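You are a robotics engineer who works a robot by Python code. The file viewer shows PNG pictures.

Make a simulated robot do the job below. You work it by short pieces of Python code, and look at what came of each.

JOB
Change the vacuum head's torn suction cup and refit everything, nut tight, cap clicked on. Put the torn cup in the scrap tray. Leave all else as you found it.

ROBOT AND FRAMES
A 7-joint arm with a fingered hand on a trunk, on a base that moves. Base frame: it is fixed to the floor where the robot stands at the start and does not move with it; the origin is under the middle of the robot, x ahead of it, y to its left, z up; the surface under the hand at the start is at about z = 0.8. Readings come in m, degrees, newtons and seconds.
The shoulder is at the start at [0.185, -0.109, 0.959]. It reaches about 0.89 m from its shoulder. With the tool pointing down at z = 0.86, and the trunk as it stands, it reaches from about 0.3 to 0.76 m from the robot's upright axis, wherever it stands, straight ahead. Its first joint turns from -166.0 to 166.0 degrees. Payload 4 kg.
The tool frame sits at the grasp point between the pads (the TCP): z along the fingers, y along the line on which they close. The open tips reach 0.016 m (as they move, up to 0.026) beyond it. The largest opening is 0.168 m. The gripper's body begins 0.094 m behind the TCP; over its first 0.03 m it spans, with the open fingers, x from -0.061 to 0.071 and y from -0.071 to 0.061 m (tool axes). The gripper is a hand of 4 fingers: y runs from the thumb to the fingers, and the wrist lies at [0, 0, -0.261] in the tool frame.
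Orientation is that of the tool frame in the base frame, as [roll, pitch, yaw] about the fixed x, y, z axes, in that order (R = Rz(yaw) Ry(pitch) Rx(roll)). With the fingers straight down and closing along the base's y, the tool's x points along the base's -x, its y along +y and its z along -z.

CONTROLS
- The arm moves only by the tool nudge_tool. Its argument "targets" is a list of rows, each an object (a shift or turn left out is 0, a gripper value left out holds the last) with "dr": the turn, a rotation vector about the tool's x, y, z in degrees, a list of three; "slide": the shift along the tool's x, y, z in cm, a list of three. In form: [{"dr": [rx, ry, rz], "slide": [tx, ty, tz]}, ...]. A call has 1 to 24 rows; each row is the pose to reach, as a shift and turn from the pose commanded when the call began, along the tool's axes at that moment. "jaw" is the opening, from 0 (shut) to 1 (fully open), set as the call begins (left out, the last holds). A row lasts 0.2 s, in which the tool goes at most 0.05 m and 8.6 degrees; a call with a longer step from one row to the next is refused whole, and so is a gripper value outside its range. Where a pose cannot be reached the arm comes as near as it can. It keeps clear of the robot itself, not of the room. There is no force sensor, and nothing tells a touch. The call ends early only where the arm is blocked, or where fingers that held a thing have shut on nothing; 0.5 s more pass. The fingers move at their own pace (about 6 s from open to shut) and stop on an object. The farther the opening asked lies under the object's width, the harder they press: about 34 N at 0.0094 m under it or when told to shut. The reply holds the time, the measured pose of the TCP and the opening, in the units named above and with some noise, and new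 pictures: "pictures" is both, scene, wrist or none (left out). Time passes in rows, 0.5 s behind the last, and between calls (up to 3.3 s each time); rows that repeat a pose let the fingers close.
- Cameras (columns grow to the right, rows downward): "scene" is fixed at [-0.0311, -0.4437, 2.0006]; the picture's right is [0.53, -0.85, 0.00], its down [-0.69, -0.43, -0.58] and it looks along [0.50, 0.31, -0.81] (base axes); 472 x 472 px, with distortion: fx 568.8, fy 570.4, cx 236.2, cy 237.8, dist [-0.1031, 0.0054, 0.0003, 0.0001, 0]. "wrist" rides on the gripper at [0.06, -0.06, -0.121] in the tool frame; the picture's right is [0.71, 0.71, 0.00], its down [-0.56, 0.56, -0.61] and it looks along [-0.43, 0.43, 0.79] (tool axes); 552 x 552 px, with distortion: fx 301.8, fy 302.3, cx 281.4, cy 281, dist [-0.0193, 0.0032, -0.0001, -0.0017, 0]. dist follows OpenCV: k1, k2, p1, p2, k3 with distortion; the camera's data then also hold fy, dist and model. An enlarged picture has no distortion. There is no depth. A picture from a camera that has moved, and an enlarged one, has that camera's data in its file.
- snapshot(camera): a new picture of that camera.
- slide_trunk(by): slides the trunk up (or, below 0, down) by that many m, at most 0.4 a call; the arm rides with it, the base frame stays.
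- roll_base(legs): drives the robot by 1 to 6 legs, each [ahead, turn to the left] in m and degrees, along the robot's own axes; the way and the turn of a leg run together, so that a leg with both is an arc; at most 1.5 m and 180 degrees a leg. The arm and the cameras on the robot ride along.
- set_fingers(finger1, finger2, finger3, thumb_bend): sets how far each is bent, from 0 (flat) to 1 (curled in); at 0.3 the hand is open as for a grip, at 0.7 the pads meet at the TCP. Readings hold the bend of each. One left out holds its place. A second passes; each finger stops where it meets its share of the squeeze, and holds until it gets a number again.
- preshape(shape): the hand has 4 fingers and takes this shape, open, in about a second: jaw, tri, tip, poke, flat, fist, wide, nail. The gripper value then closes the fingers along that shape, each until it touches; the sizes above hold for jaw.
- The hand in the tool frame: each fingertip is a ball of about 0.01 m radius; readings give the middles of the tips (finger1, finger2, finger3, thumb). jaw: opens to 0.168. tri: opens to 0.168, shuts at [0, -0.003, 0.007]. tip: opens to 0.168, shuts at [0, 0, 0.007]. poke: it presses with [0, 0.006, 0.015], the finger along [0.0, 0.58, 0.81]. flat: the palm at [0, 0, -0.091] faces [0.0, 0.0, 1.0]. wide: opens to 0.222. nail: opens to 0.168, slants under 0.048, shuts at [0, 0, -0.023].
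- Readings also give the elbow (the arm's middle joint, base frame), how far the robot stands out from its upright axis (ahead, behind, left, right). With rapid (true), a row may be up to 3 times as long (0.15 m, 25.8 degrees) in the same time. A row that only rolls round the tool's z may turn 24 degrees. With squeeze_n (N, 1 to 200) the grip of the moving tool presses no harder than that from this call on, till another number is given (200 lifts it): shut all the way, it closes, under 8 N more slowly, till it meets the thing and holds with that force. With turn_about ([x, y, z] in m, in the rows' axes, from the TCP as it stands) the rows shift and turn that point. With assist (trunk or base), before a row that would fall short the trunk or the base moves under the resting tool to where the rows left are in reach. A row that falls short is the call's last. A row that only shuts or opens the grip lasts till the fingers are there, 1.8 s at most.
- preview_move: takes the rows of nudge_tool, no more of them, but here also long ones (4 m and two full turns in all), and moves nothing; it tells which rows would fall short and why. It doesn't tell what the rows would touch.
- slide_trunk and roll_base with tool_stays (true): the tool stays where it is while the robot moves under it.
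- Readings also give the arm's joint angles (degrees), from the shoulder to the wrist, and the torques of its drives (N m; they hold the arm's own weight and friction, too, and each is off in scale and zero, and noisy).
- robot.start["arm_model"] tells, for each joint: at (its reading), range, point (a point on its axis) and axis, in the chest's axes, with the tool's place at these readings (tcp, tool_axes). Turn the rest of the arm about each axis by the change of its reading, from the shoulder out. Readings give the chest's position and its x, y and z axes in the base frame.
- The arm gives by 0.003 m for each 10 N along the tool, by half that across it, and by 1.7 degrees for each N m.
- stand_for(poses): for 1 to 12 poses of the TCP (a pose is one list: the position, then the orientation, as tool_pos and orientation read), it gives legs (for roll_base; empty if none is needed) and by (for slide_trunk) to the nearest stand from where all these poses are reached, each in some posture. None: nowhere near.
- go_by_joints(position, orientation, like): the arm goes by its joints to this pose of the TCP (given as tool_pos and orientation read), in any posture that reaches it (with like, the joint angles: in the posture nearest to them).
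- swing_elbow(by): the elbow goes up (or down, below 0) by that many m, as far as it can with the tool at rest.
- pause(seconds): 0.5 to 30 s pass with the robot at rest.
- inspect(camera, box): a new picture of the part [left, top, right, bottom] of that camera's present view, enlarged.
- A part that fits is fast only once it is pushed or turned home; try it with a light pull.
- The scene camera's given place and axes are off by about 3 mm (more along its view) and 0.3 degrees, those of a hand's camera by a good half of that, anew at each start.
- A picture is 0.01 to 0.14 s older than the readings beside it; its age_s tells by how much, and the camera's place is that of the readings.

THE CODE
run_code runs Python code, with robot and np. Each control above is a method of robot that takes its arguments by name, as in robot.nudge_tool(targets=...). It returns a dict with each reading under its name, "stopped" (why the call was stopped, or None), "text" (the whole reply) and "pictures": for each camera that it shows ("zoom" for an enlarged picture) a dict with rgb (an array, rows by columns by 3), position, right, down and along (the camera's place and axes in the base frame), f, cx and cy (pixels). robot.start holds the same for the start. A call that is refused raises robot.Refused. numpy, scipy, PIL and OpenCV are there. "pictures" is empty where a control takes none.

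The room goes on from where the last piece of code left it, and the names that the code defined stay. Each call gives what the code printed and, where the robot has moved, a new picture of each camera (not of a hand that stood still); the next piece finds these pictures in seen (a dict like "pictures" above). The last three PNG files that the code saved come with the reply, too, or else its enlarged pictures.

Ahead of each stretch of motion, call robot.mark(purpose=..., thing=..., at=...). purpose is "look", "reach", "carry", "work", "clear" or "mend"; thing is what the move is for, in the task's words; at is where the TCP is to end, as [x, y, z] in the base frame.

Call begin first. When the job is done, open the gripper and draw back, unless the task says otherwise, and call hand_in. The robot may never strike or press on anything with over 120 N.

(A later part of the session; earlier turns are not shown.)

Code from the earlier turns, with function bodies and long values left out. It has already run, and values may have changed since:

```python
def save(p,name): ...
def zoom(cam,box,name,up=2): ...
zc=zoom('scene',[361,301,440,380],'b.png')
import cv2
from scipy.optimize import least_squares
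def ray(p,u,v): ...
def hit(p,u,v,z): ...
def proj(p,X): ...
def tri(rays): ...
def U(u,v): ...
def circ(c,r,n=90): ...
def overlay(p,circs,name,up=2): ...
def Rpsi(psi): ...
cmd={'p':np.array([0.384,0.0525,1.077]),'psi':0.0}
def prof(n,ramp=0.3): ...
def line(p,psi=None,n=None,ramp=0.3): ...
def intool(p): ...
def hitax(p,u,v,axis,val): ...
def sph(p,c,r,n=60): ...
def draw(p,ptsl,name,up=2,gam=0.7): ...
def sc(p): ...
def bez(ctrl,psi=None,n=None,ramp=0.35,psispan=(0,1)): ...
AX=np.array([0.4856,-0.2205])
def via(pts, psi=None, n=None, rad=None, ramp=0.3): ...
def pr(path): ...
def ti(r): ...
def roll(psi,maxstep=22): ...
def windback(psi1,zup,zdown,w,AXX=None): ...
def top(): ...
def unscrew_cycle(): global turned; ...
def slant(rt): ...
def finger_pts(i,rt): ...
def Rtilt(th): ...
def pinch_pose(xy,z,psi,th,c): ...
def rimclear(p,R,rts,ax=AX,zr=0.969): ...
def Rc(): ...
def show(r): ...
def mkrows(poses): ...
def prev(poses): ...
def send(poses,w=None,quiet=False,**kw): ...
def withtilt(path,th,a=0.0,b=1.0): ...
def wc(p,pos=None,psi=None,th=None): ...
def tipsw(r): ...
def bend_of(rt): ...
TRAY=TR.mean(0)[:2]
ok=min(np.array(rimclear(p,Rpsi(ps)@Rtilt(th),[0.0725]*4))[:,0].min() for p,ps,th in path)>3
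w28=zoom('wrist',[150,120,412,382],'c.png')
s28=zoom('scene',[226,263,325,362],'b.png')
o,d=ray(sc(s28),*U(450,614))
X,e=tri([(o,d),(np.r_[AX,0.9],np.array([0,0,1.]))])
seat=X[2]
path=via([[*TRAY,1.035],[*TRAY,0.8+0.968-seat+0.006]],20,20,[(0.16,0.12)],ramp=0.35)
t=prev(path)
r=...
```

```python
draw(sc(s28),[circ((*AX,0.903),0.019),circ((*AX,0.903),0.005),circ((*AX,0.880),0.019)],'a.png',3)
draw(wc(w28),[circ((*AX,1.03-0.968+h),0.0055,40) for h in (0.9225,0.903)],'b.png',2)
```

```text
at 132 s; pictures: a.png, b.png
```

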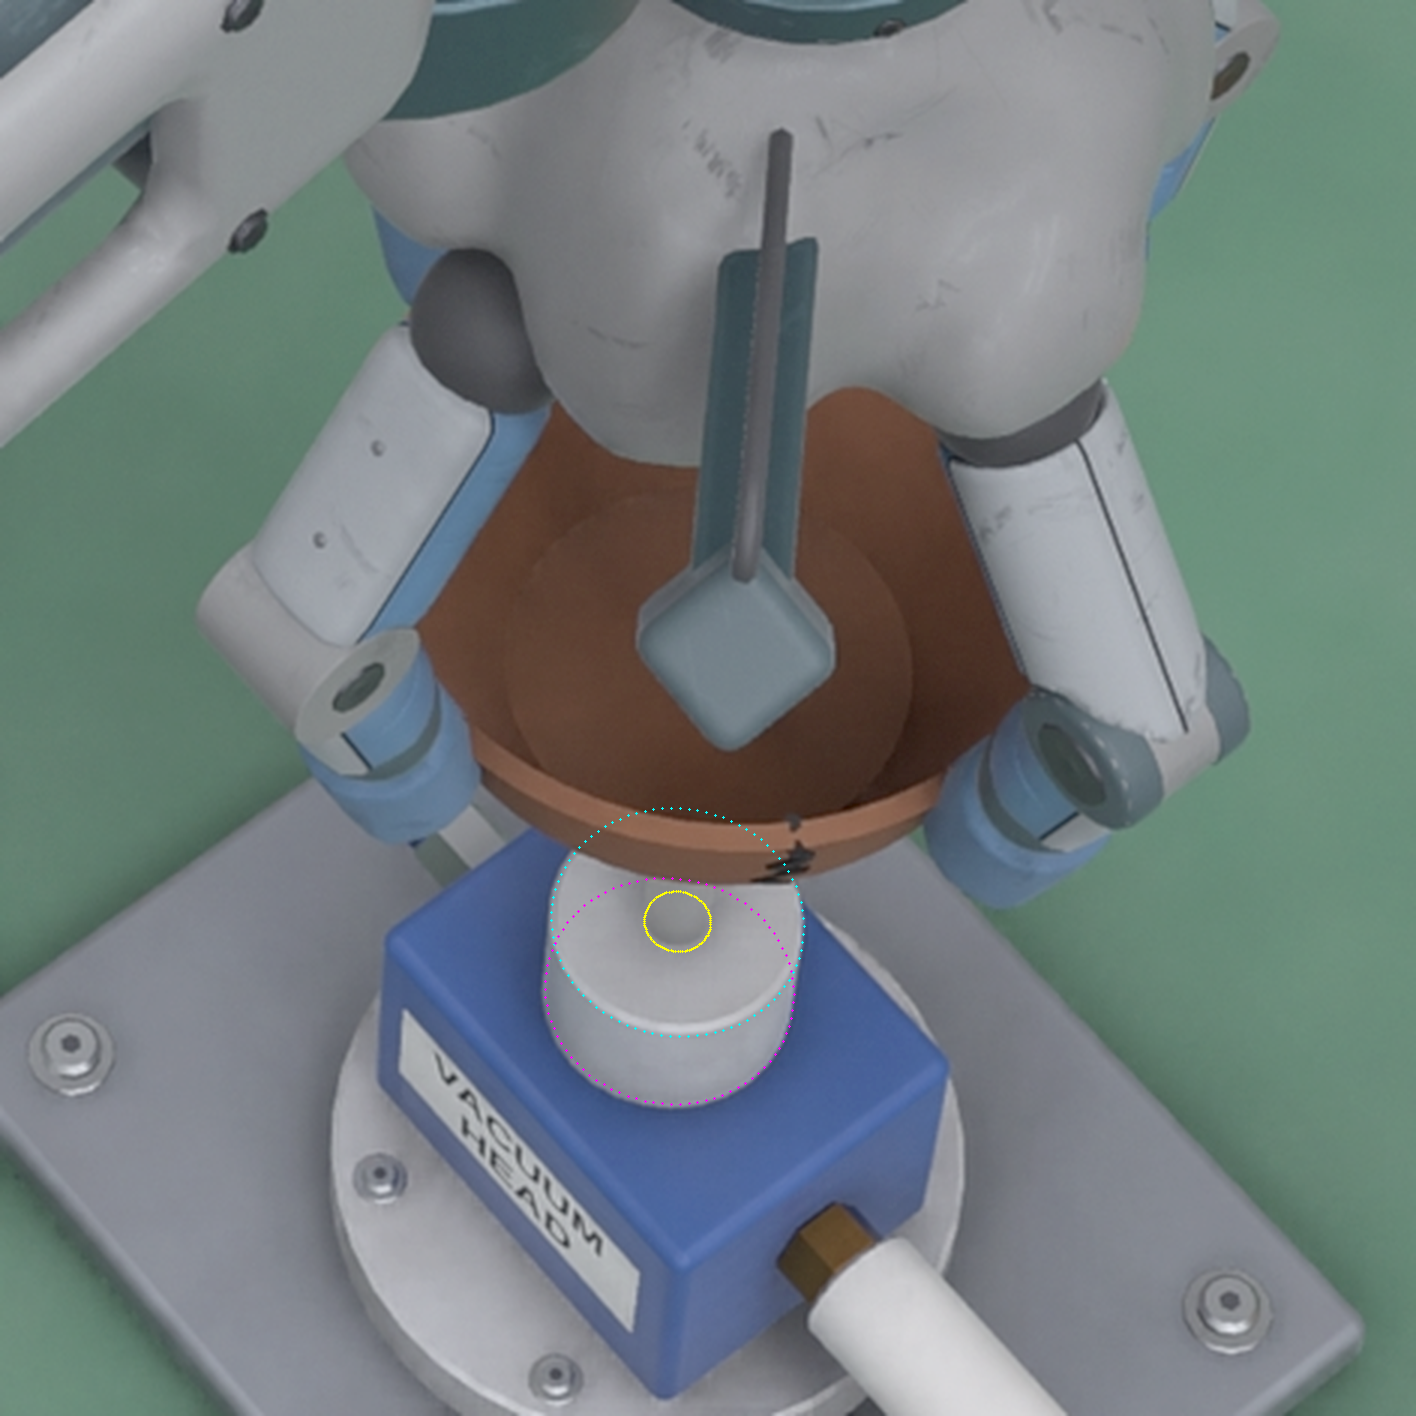

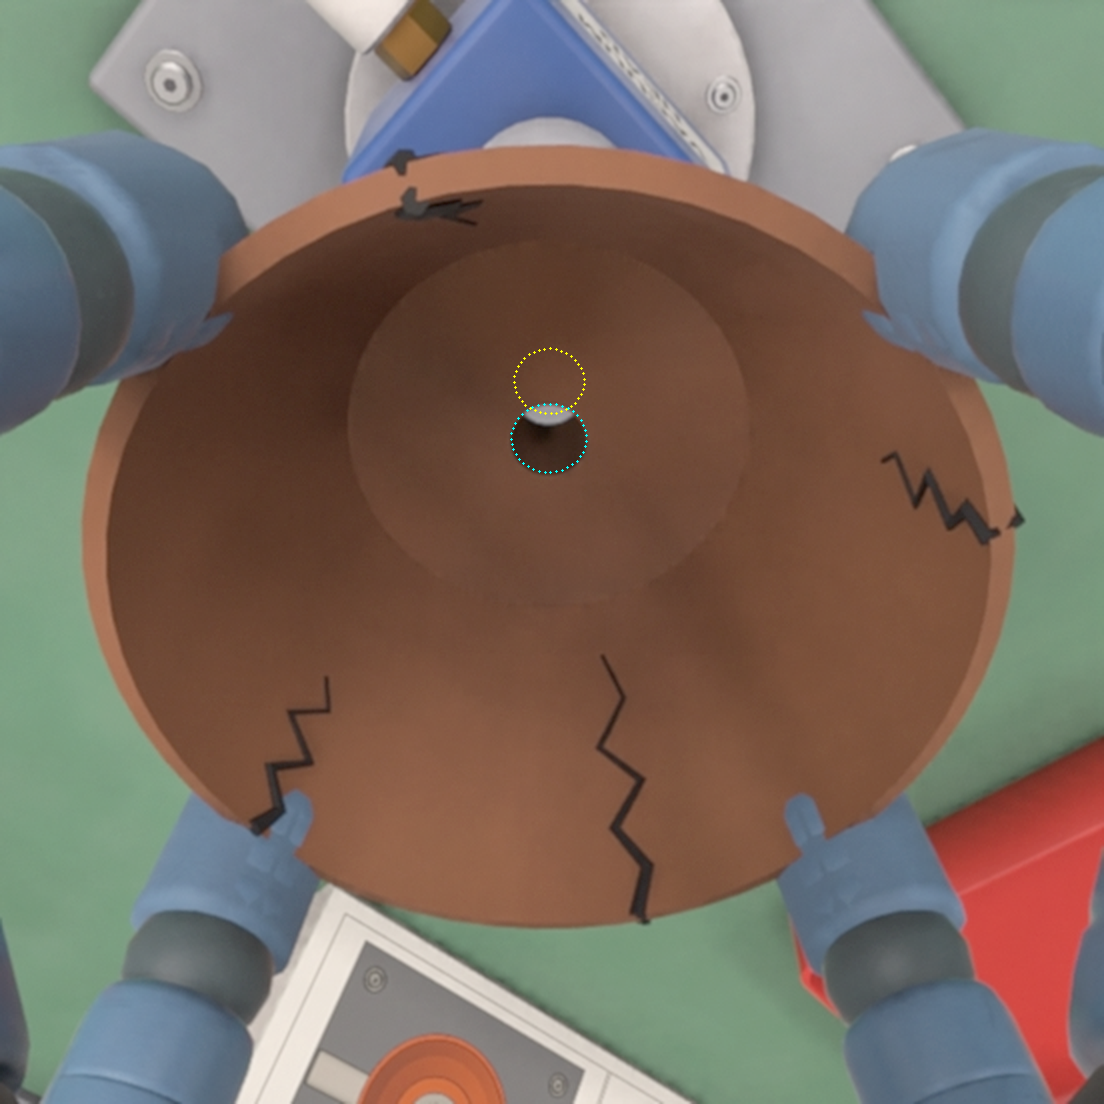

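```python
seat=0.906
path=via([[*TRAY,1.04],[*TRAY,0.8655]],20,20,[(0.2,0.12)],ramp=0.35)
t=prev(path);print(t)
if t.startswith('every'):
    robot.mark(purpose='carry',thing='torn cup',at=[*TRAY,0.865])
    r=send(path)
    w29=zoom('wrist',[100,70,462,432],'c.png')
    s29=zoom('scene',[140,150,270,280],'b.png')
```

```text
every row is in reach
fingertips at the last pose, as now bent (base frame): [[0.633, 0.137, 0.859], [0.706, 0.171, 0.859], [0.739, 0.099, 0.859], [0.667, 0.065, 0.859]]
t 135.9 stopped None | cmd [0.6869 0.1181 0.8655] 20.0 0.0 | meas [0.6866, 0.1173, 0.8678] err mm [-0.3 -0.8  2.3] rot err [ 0.03 -0.22 -0.1 ] | w 0.0937
   tips [[0.0567, 0.0003, 0.0068], [0.0007, 0.0573, 0.0065], [-0.056, 0.0006, 0.0068], [-0.0004, -0.0563, 0.007]] bend [0.48, 0.48, 0.48, 0.48]
   q [16.9, -36.5, 46.5, 63.7, 0.0, 69.8, -50.4] tau [0.12, -0.04, -16.3, -5.74, 0.01, -0.23, -0.03] chest [-0.0007, 0.0002, 1.0376]
at 136 s; pictures: scene, wrist, c.png, b.png
```

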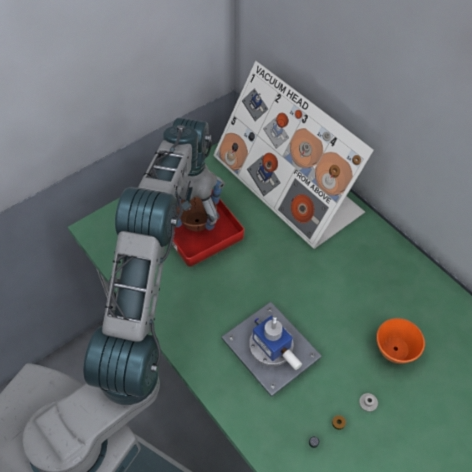

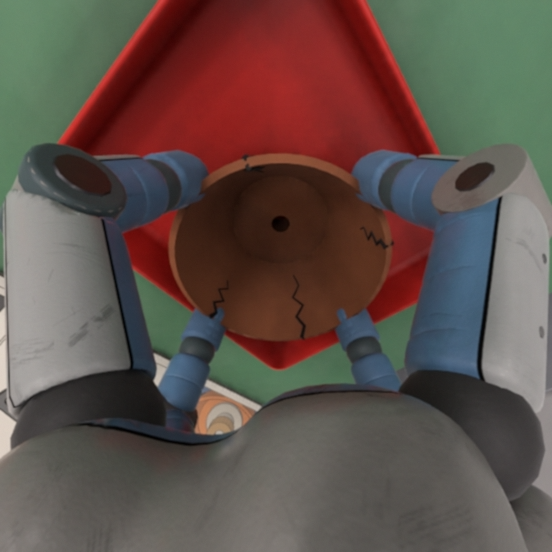

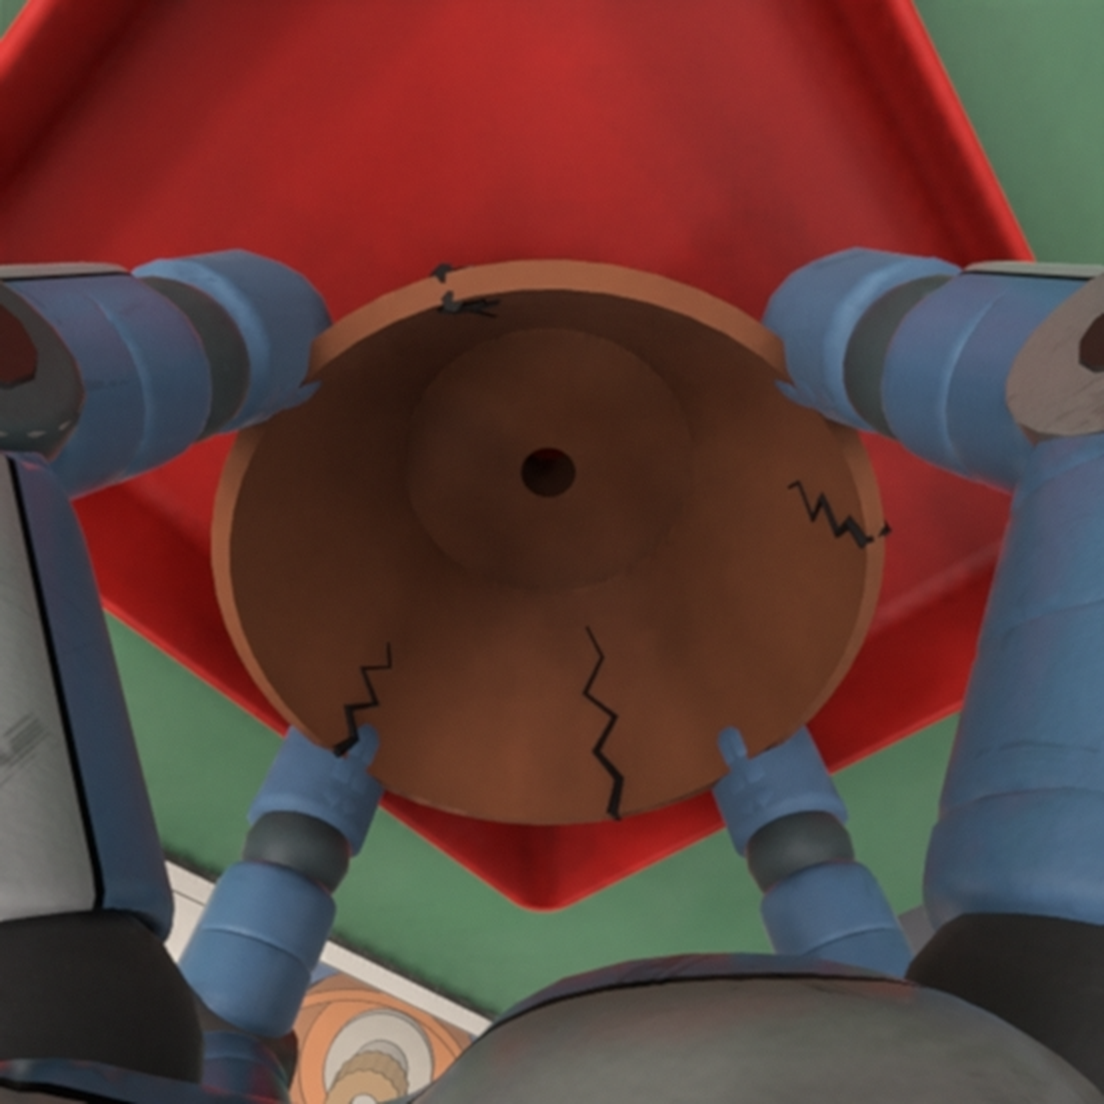

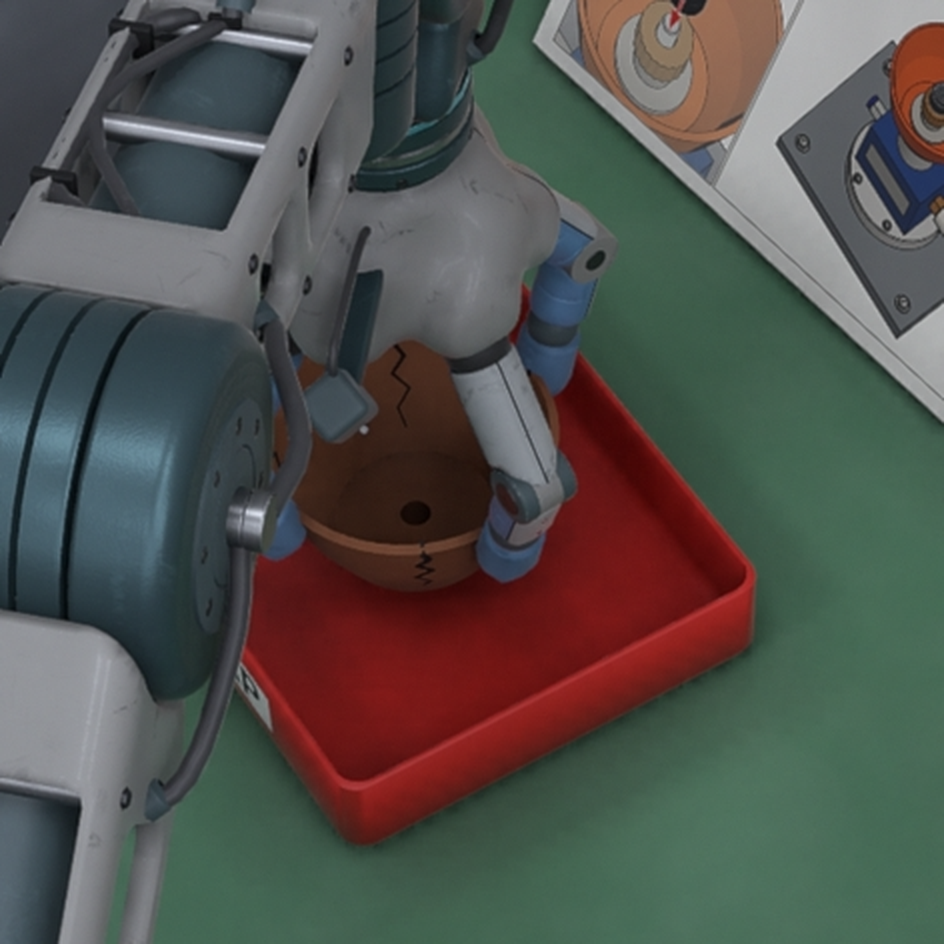

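```python
sbare=zoom('scene',[236,293,315,372],'a.png')
NEW=hit(sc(zc),*U(469,464),0.863)[:2];print(NEW)
robot.mark(purpose='clear',thing='torn cup',at=[*TRAY,0.90])
r=send(line([*TRAY,0.8665],None,1),w=0.125)
pre=[NEW[0]-0.08,NEW[1],0.91]
path=via([[*TRAY,0.945],[0.635,-0.25,0.945],pre],20,22,[(0.045,0.08),(0.15,0.12)],ramp=0.35)
pr(path);t=prev(path);print(t)
if t.startswith('every') and r['width']>0.12:
    robot.mark(purpose='reach',thing='new cup',at=[*NEW,0.862])
    r=send(path)
```

```text
[ 0.624  -0.4681]
t 137.1 stopped None | cmd [0.6869 0.1181 0.8665] 20.0 0.0 | meas [0.6863, 0.1174, 0.8673] err mm [-0.6 -0.7  0.8] rot err [ 0.03 -0.22 -0.1 ] | w 0.1249
   tips [[0.0711, -0.0001, 0.0075], [0.0003, 0.0718, 0.0071], [-0.0717, 0.0004, 0.0063], [0.0003, -0.072, 0.0072]] bend [0.4, 0.4, 0.4, 0.4]
   q [17.0, -36.5, 46.4, 63.9, 0.0, 69.6, -50.3] tau [-0.01, 0.1, -17.22, -6.64, -0.02, 0.02, 0.0] chest [-0.0006, 0.0002, 1.0375]
[0.6869 0.1181 0.8695] 20 0.394
[0.6869 0.1181 0.8786] 20 0.394
[0.6869 0.1181 0.8937] 20 0.394
[0.6866 0.1156 0.9145] 20 0.392
[0.684  0.0977 0.934 ] 20 0.375
[0.6796 0.0664 0.9433] 20 0.346
[0.6741 0.0276 0.945 ] 20 0.312
[ 0.6678 -0.0172  0.945 ] 20 0.273
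[ 0.6613 -0.0633  0.945 ] 20 0.236
[ 0.6548 -0.1093  0.945 ] 20 0.202
[ 0.6473 -0.1552  0.9444] 20 0.174
[ 0.6382 -0.2007  0.9428] 20 0.154
[ 0.6274 -0.2458  0.9402] 20 0.144
[ 0.6145 -0.2903  0.9364] 20 0.147
[ 0.5999 -0.3329  0.9314] 20 0.16
[ 0.5854 -0.3689  0.9259] 20 0.179
[ 0.5728 -0.3993  0.9211] 20 0.199
[ 0.5624 -0.4241  0.9171] 20 0.218
[ 0.5544 -0.4433  0.914 ] 20 0.233
[ 0.5486 -0.4571  0.9118] 20 0.245
[ 0.5452 -0.4654  0.9104] 20 0.252
[ 0.544  -0.4681  0.91  ] 20 0.254
every row is in reach
fingertips at the last pose, as now bent (base frame): [[0.477, -0.444, 0.903], [0.568, -0.401, 0.903], [0.611, -0.493, 0.903], [0.519, -0.536, 0.903]]
t 142.0 stopped None | cmd [ 0.544  -0.4681  0.91  ] 20.0 0.0 | meas [0.5432, -0.4682, 0.9098] err mm [-0.8 -0.1 -0.2] rot err [ 0.03 -0.22 -0.1 ] | w 0.1251
   tips [[0.0723, -0.0001, 0.0066], [0.0003, 0.0718, 0.0071], [-0.0717, 0.0004, 0.0063], [0.0003, -0.072, 0.0072]] bend [0.4, 0.4, 0.4, 0.4]
   q [55.3, -14.7, 49.5, 49.7, -0.7, 80.8, -109.8] tau [0.22, -0.27, -17.83, -6.42, 0.04, -0.13, -0.03] chest [-0.0007, 0.0001, 1.0372]
at 142 s; pictures: scene, wrist, a.png
```

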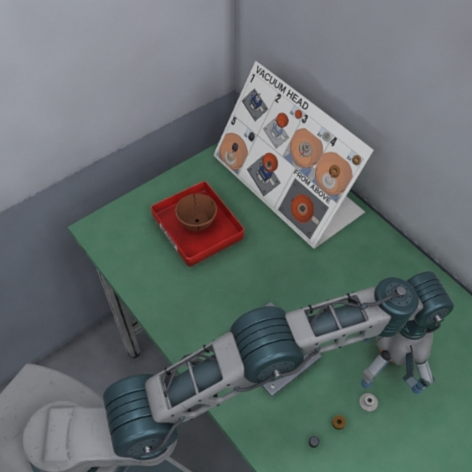

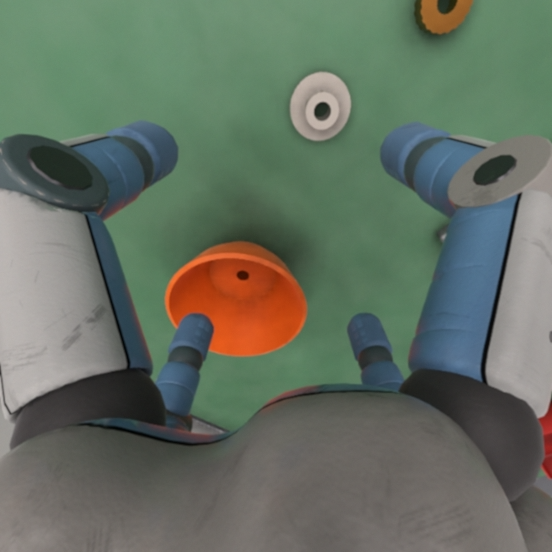

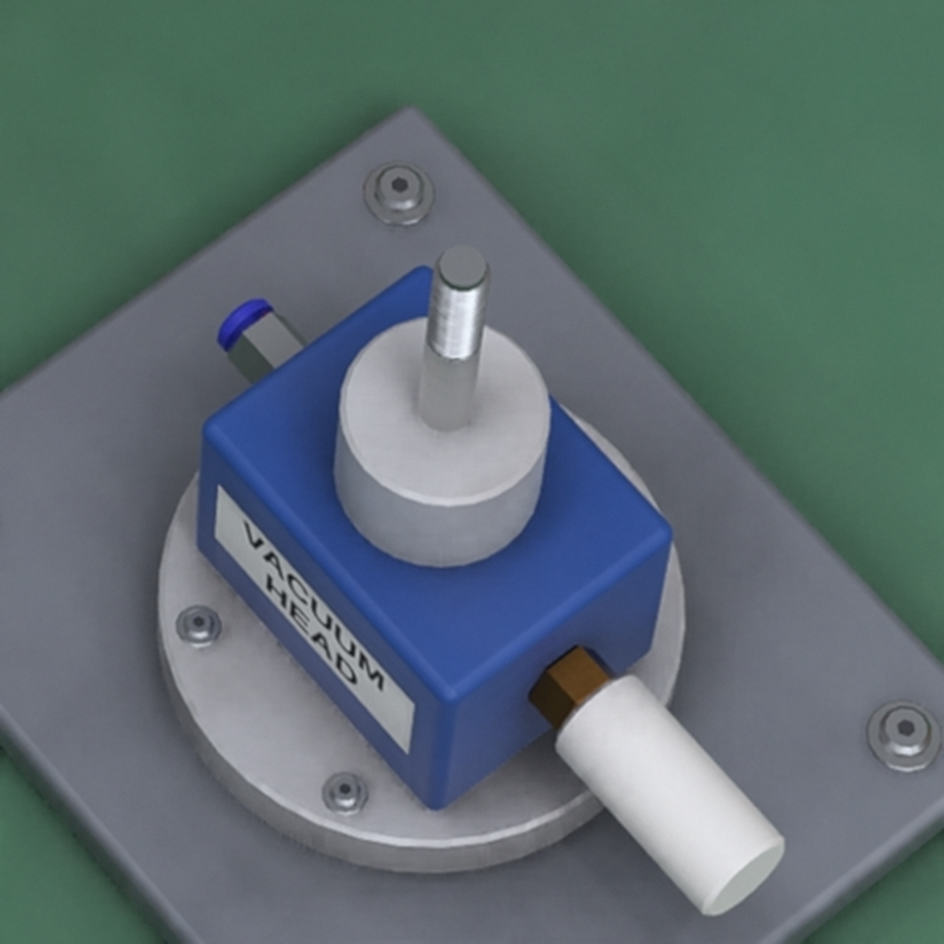

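```python
w30=zoom('wrist',[150,215,330,395],'b.png');P30=cmd['p'].copy();r30=r
r=robot.roll_base(legs=[[0.08,0]]);print(r['text'])
w31=zoom('wrist',[170,105,392,327],'c.png');r31=r
```

```text
clock: 143.4
tool_pos: [0.6229, -0.4693, 0.9118]
orientation: [179.9, 0.2, 159.9]
width: 0.1251
shape: jaw
bend: [0.4, 0.4, 0.4, 0.4]
fingertips: [[0.0723, -0.0001, 0.0066], [0.0003, 0.0718, 0.0071], [-0.0717, 0.0004, 0.0063], [0.0003, -0.072, 0.0072]]
joint angles: [55.3, -14.7, 49.5, 49.6, -0.6, 80.9, -110.0]
joint torques: [0.29, 0.07, -17.81, -6.67, -0.13, -0.1, 0.06]
elbow: [0.4022, -0.2817, 1.181]
trunk travel left (down, up): [-0.522, 0.068]
robot x, y, heading: [0.0791, 0.0009, 0.0]
stands out: [0.637, 0.255, 0.267, 0.562]
chest position: [0.0791, -0.001, 1.0366]
chest axes: [[1.0, -0.0004, 0.0002], [0.0004, 1.0, 0.0001], [-0.0002, -0.0001, 1.0]]
at 143 s; pictures: scene, wrist, b.png, c.png
```

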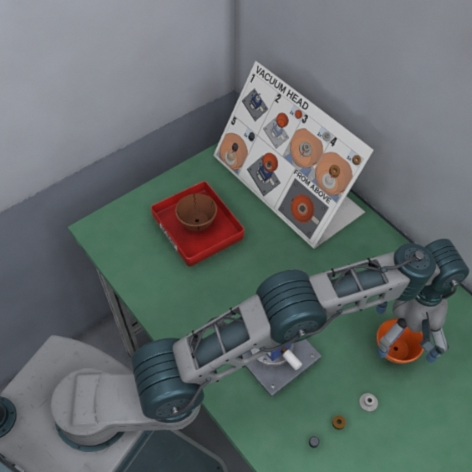

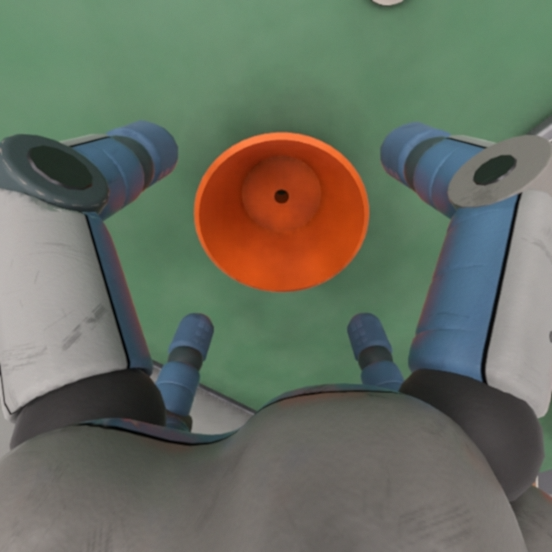

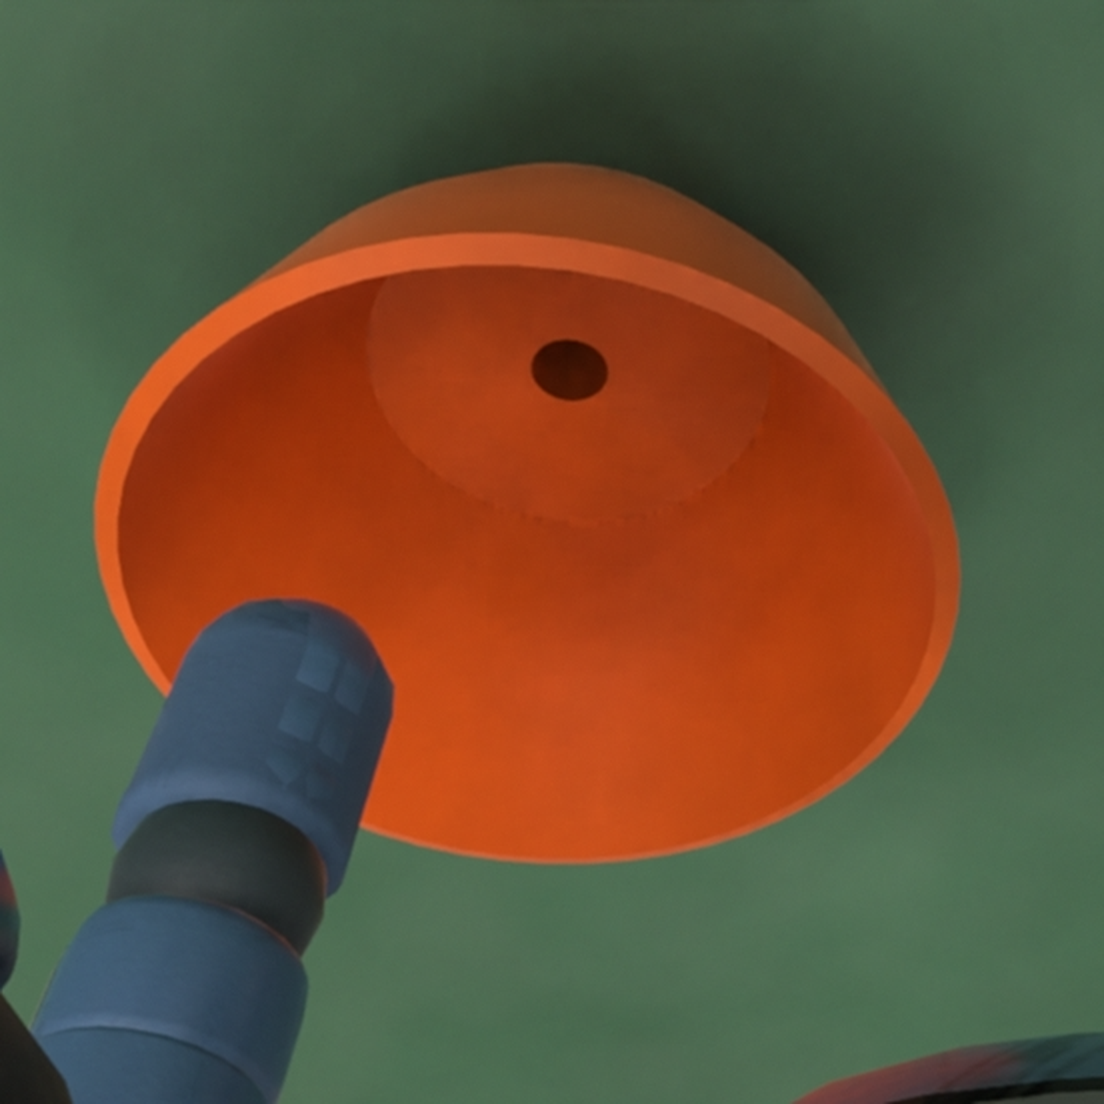

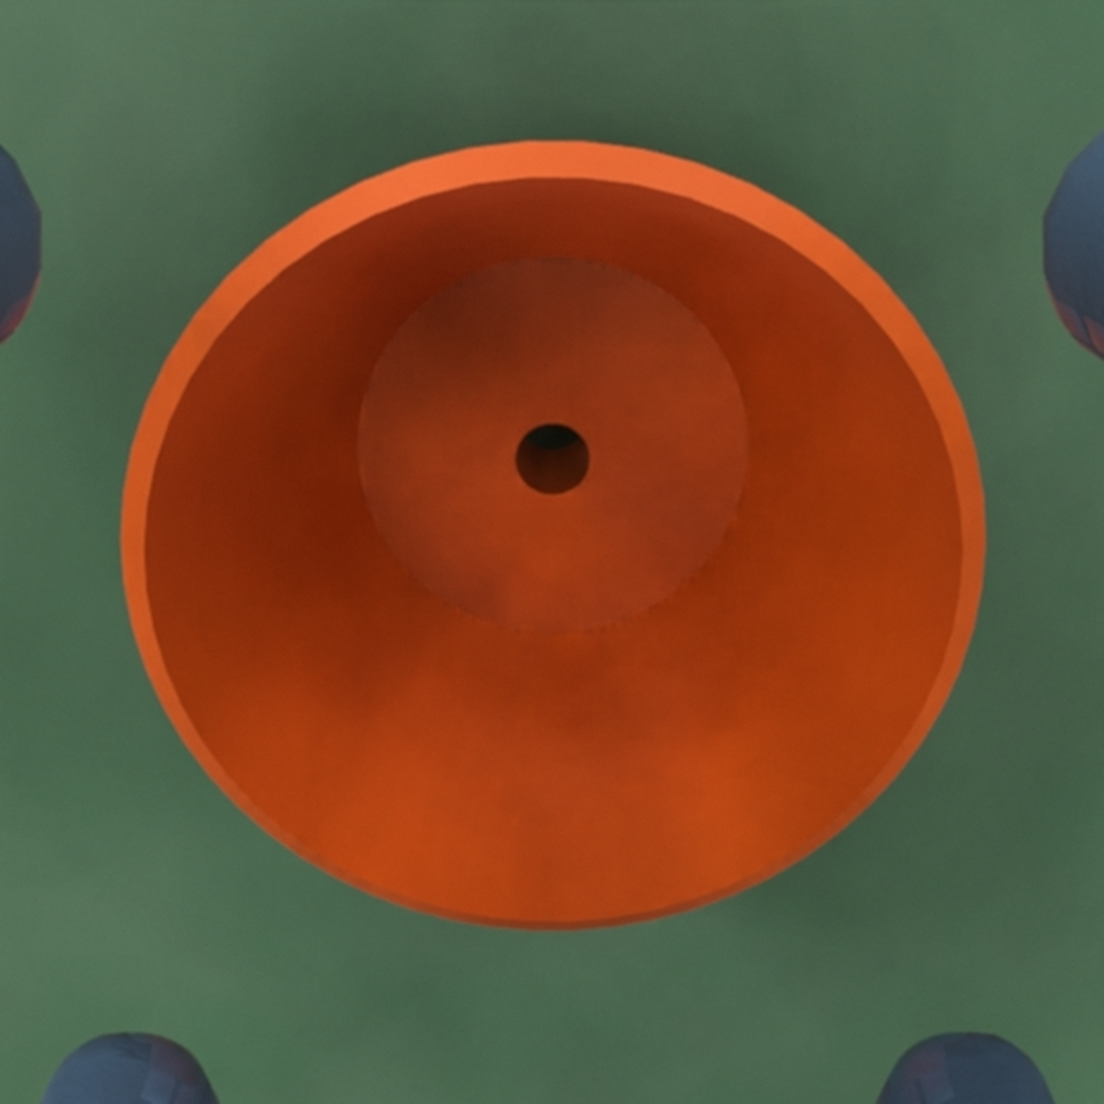

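```python
cmd['p']=P30+[0.0798,-0.0005,0]
print('hole',tri([ray(wc(w30,P30,20),*U(570,370)),ray(wc(w31),*U(553,459))]))
def orange_edge(p):
    g=np.asarray(p['rgb']).astype(float);m=((g[...,0]-g[...,1])>25).astype(np.uint8)
    cs,_=cv2.findContours(m,cv2.RETR_EXTERNAL,cv2.CHAIN_APPROX_NONE);c=max(cs,key=cv2.contourArea)[:,0,:].astype(float)
    d=c-c.mean(0);return c+0.5*d/np.linalg.norm(d,axis=1)[:,None]
def fitcirc(cam,pts,x0,rad=None,z=None):
    D=np.array([ray(cam,*q)[1] for q in pts]);o=cam['position']
    def f(x):
        zz=x[2] if z is None else z;rr=rad if z is None else x[2]
        X=o+D*((zz-o[2])/D[:,2])[:,None];return (np.linalg.norm(X[:,:2]-x[:2],axis=1)-rr)*1e3
    s=least_squares(f,x0,loss='soft_l1',f_scale=0.2);return s.x,np.median(abs(s.fun))
E=orange_edge(w31)[::4]
fx=fitcirc(wc(w31),E,[*NEW,0.863],rad=0.0533);print(fx,fitcirc(wc(w31),E,[*NEW,0.053],z=0.863))
NEW2=fitcirc(wc(w31),E,[*NEW,0.053],z=0.863)[0][:2]
if np.linalg.norm(NEW2-NEW)<0.005:
    path=line([*NEW2,0.8622],None,6);t=prev(path);print(t)
    r=send(path)
    w32=zoom('wrist',[150,120,412,382],'b.png')
    print(fitcirc(wc(w32),orange_edge(w32)[::4],[*NEW,0.863],rad=0.0533))
```

```text
hole (array([ 0.6252, -0.4673,  0.8185]), [np.float64(5.506306416804146e-05), np.float64(5.506306416804912e-05)])
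(array([ 0.6256, -0.4672,  0.8635]), np.float64(0.06500223735601135)) (array([ 0.6259, -0.4671,  0.0535]), np.float64(0.06503944533891443))
every row is in reach
fingertips at the last pose, as now bent (base frame): [[0.558, -0.442, 0.856], [0.65, -0.4, 0.856], [0.693, -0.492, 0.856], [0.601, -0.535, 0.856]]
t 145.1 stopped None | cmd [ 0.6259 -0.4671  0.8622] 20.0 0.0 | meas [0.6245, -0.4664, 0.8623] err mm [-1.4  0.7  0.1] rot err [ 0.03 -0.22 -0.1 ] | w 0.1251
   tips [[0.0723, -0.0001, 0.0066], [0.0003, 0.0718, 0.0071], [-0.0717, 0.0004, 0.0063], [0.0003, -0.072, 0.0072]] bend [0.4, 0.4, 0.4, 0.4]
   q [56.1, -16.1, 51.7, 55.2, -0.3, 73.1, -109.6] tau [0.58, -0.17, -17.74, -6.53, -0.03, -0.11, 0.01] chest [0.0792, -0.001, 1.0366]
(array([ 0.6253, -0.4675,  0.8636]), np.float64(0.07419742226965481))
at 145 s; pictures: scene, wrist, b.png
```

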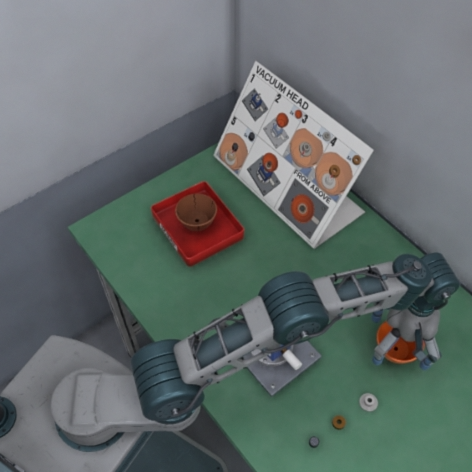

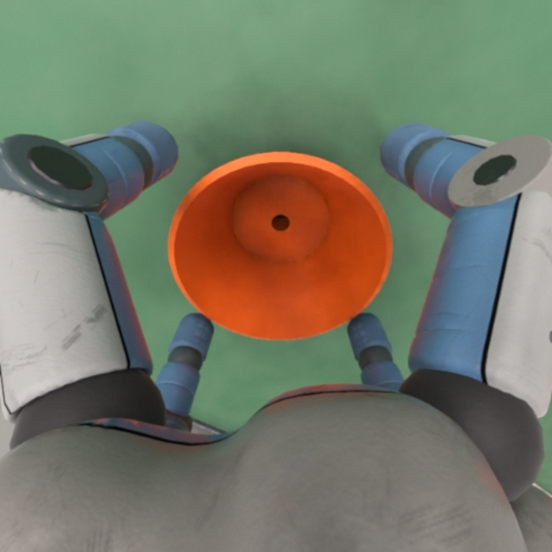

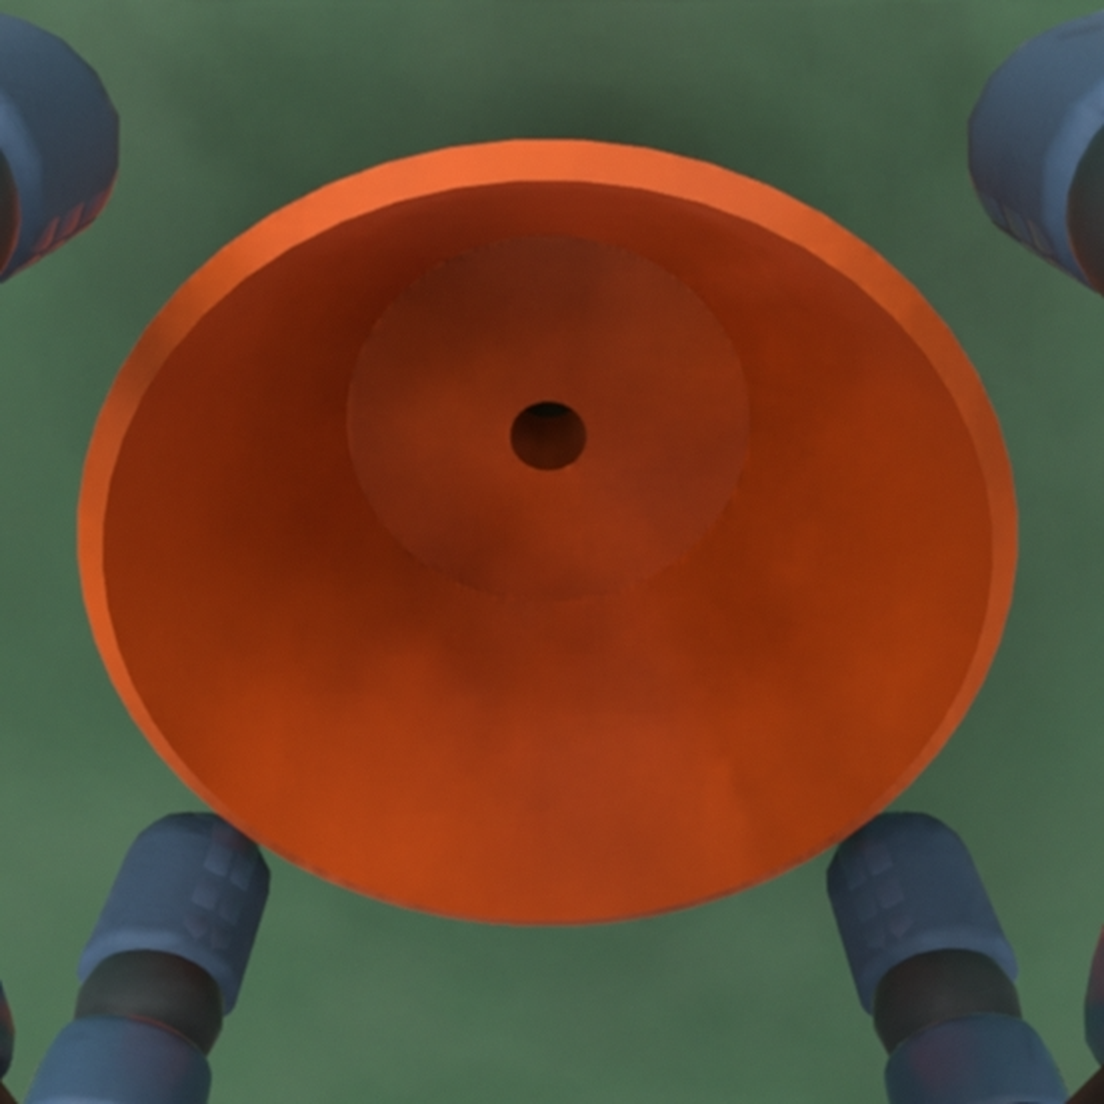

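```python
r=send(line([0.6256,-0.4673,0.8622],None,1),w=0.0,squeeze_n=8)
if 0.088<r['width']<0.102:
    path=bez([[0.622,-0.462,0.94],[0.56,-0.35,1.06],[*AX,1.06],[*AX,1.03]],20,18,ramp=0.4)
    pr(path);t=prev(path);print(t)
    if t.startswith('every'):
        robot.mark(purpose='carry',thing='new cup',at=[*AX,0.968])
        r=send(path)
        w33=zoom('wrist',[150,120,412,382],'c.png')
        s33=zoom('scene',[226,263,325,362],'b.png')
```

```text
t 146.9 stopped None | cmd [ 0.6256 -0.4673  0.8622] 20.0 0.0 | meas [0.6246, -0.4664, 0.8619] err mm [-1.   0.9 -0.3] rot err [ 0.03 -0.22 -0.1 ] | w 0.0944
   tips [[0.0576, -0.0006, 0.0072], [0.0, 0.0576, 0.0068], [-0.0569, 0.0004, 0.0068], [0.0005, -0.0559, 0.0061]] bend [0.47, 0.47, 0.48, 0.48]
   q [56.1, -16.1, 51.7, 55.2, -0.4, 73.0, -109.6] tau [-0.04, 0.24, -18.0, -6.85, -0.04, -0.07, 0.01] chest [0.0792, -0.0011, 1.0365]
[ 0.6255 -0.4671  0.8646] 20 0.284
[ 0.6249 -0.4661  0.8716] 20 0.282
[ 0.6233 -0.4634  0.883 ] 20 0.279
[ 0.6201 -0.4578  0.8984] 20 0.273
[ 0.6148 -0.4485  0.9168] 20 0.262
[ 0.6071 -0.4348  0.9377] 20 0.246
[ 0.5966 -0.4162  0.9599] 20 0.225
[ 0.5837 -0.3934  0.9818] 20 0.199
[ 0.5698 -0.3687  1.0009] 20 0.17
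[ 0.555  -0.3424  1.0171] 20 0.14
[ 0.5394 -0.315   1.0302] 20 0.109
[ 0.5248 -0.2892  1.0389] 20 0.079
[ 0.5121 -0.2669  1.0434] 20 0.053
[ 0.5015 -0.2483  1.0444] 20 0.032
[ 0.4934 -0.234   1.0424] 20 0.016
[ 0.4879 -0.2246  1.0378] 20 0.005
[ 0.4858 -0.2208  1.0323] 20 0.0
[ 0.4856 -0.2205  1.03  ] 20 0.0
every row is in reach
fingertips at the last pose, as now bent (base frame): [[0.432, -0.201, 1.024], [0.505, -0.167, 1.024], [0.539, -0.24, 1.024], [0.466, -0.273, 1.025]]
t 150.8 stopped None | cmd [ 0.4856 -0.2205  1.03  ] 20.0 0.0 | meas [0.4851, -0.22, 1.0297] err mm [-0.5  0.5 -0.3] rot err [ 0.03 -0.22 -0.1 ] | w 0.0944
   tips [[0.0576, -0.0006, 0.0072], [0.0, 0.0576, 0.0068], [-0.0569, 0.0004, 0.0068], [0.0005, -0.0559, 0.0061]] bend [0.47, 0.47, 0.48, 0.48]
   q [57.3, -39.7, -12.3, 111.5, -0.3, 80.7, -87.3] tau [-0.47, 0.53, -5.81, -7.22, -0.1, 0.08, 0.04] chest [0.0791, -0.001, 1.0363]
at 151 s; pictures: scene, wrist, c.png, b.png
```

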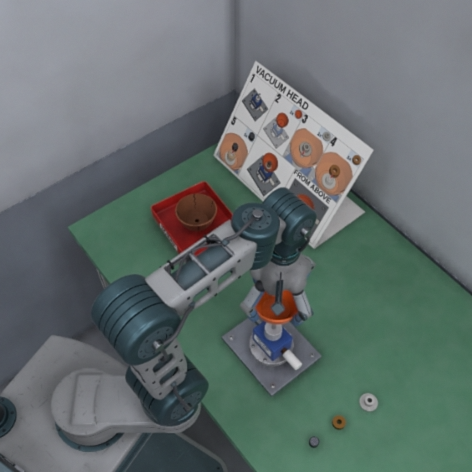

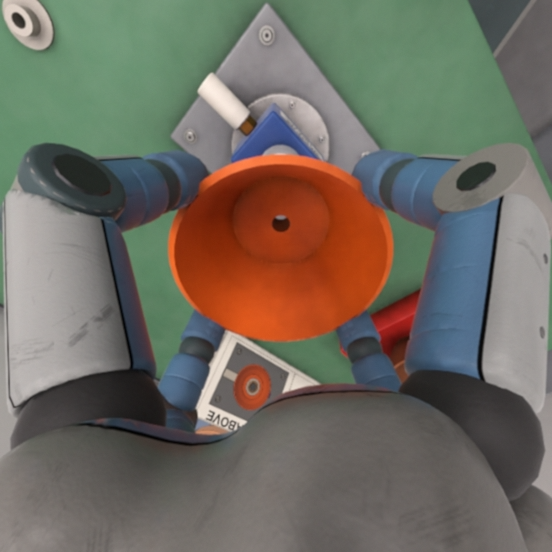

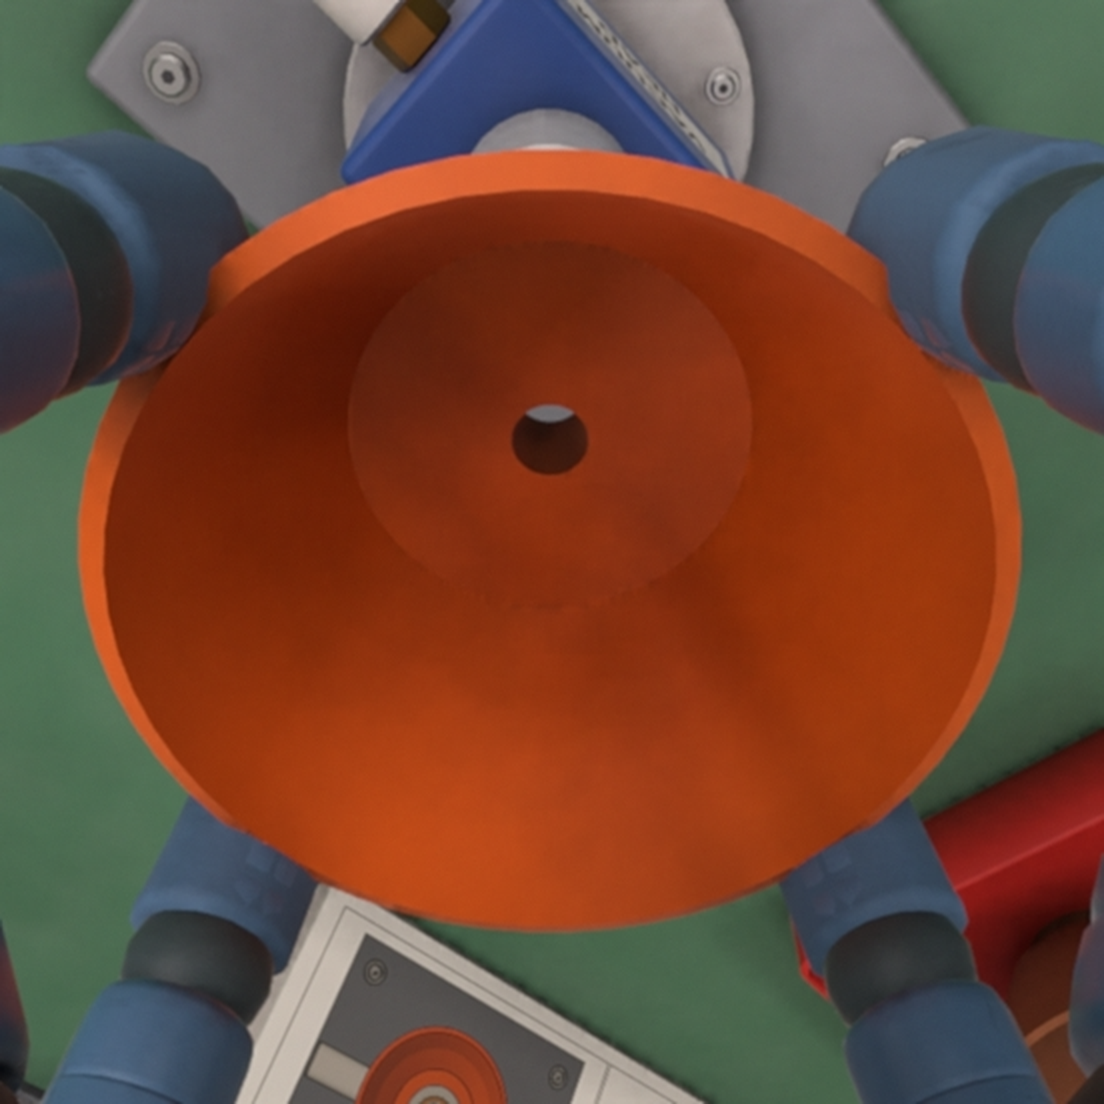

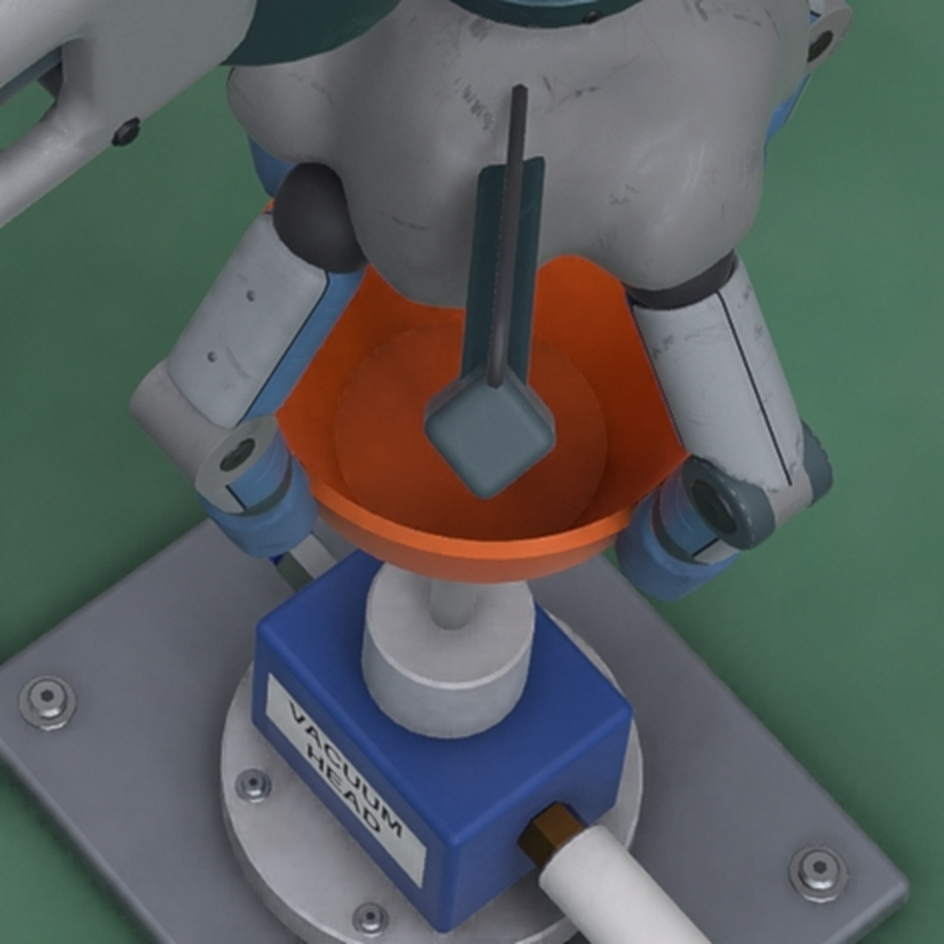

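```python
A2=AX+[-0.0005,-0.0008]
r=send([(np.r_[A2,z],20) for z in (1.028,1.025,1.022,1.019,1.016,1.013)])
w34=zoom('wrist',[210,155,352,297],'c.png')
```

```text
t 152.5 stopped None | cmd [ 0.4851 -0.2213  1.013 ] 20.0 0.0 | meas [0.4842, -0.2212, 1.0138] err mm [-0.9  0.1  0.8] rot err [ 0.09 -0.35 -0.1 ] | w 0.0944
   tips [[0.0576, -0.0006, 0.0072], [0.0, 0.0576, 0.0068], [-0.0569, 0.0004, 0.0068], [0.0005, -0.0559, 0.0061]] bend [0.47, 0.47, 0.48, 0.48]
   q [57.8, -39.8, -12.0, 114.6, -0.8, 77.2, -87.0] tau [0.09, 0.84, -5.55, -6.69, 0.05, 0.09, 0.04] chest [0.0792, -0.0009, 1.0363]
at 153 s; pictures: scene, wrist, c.png
```

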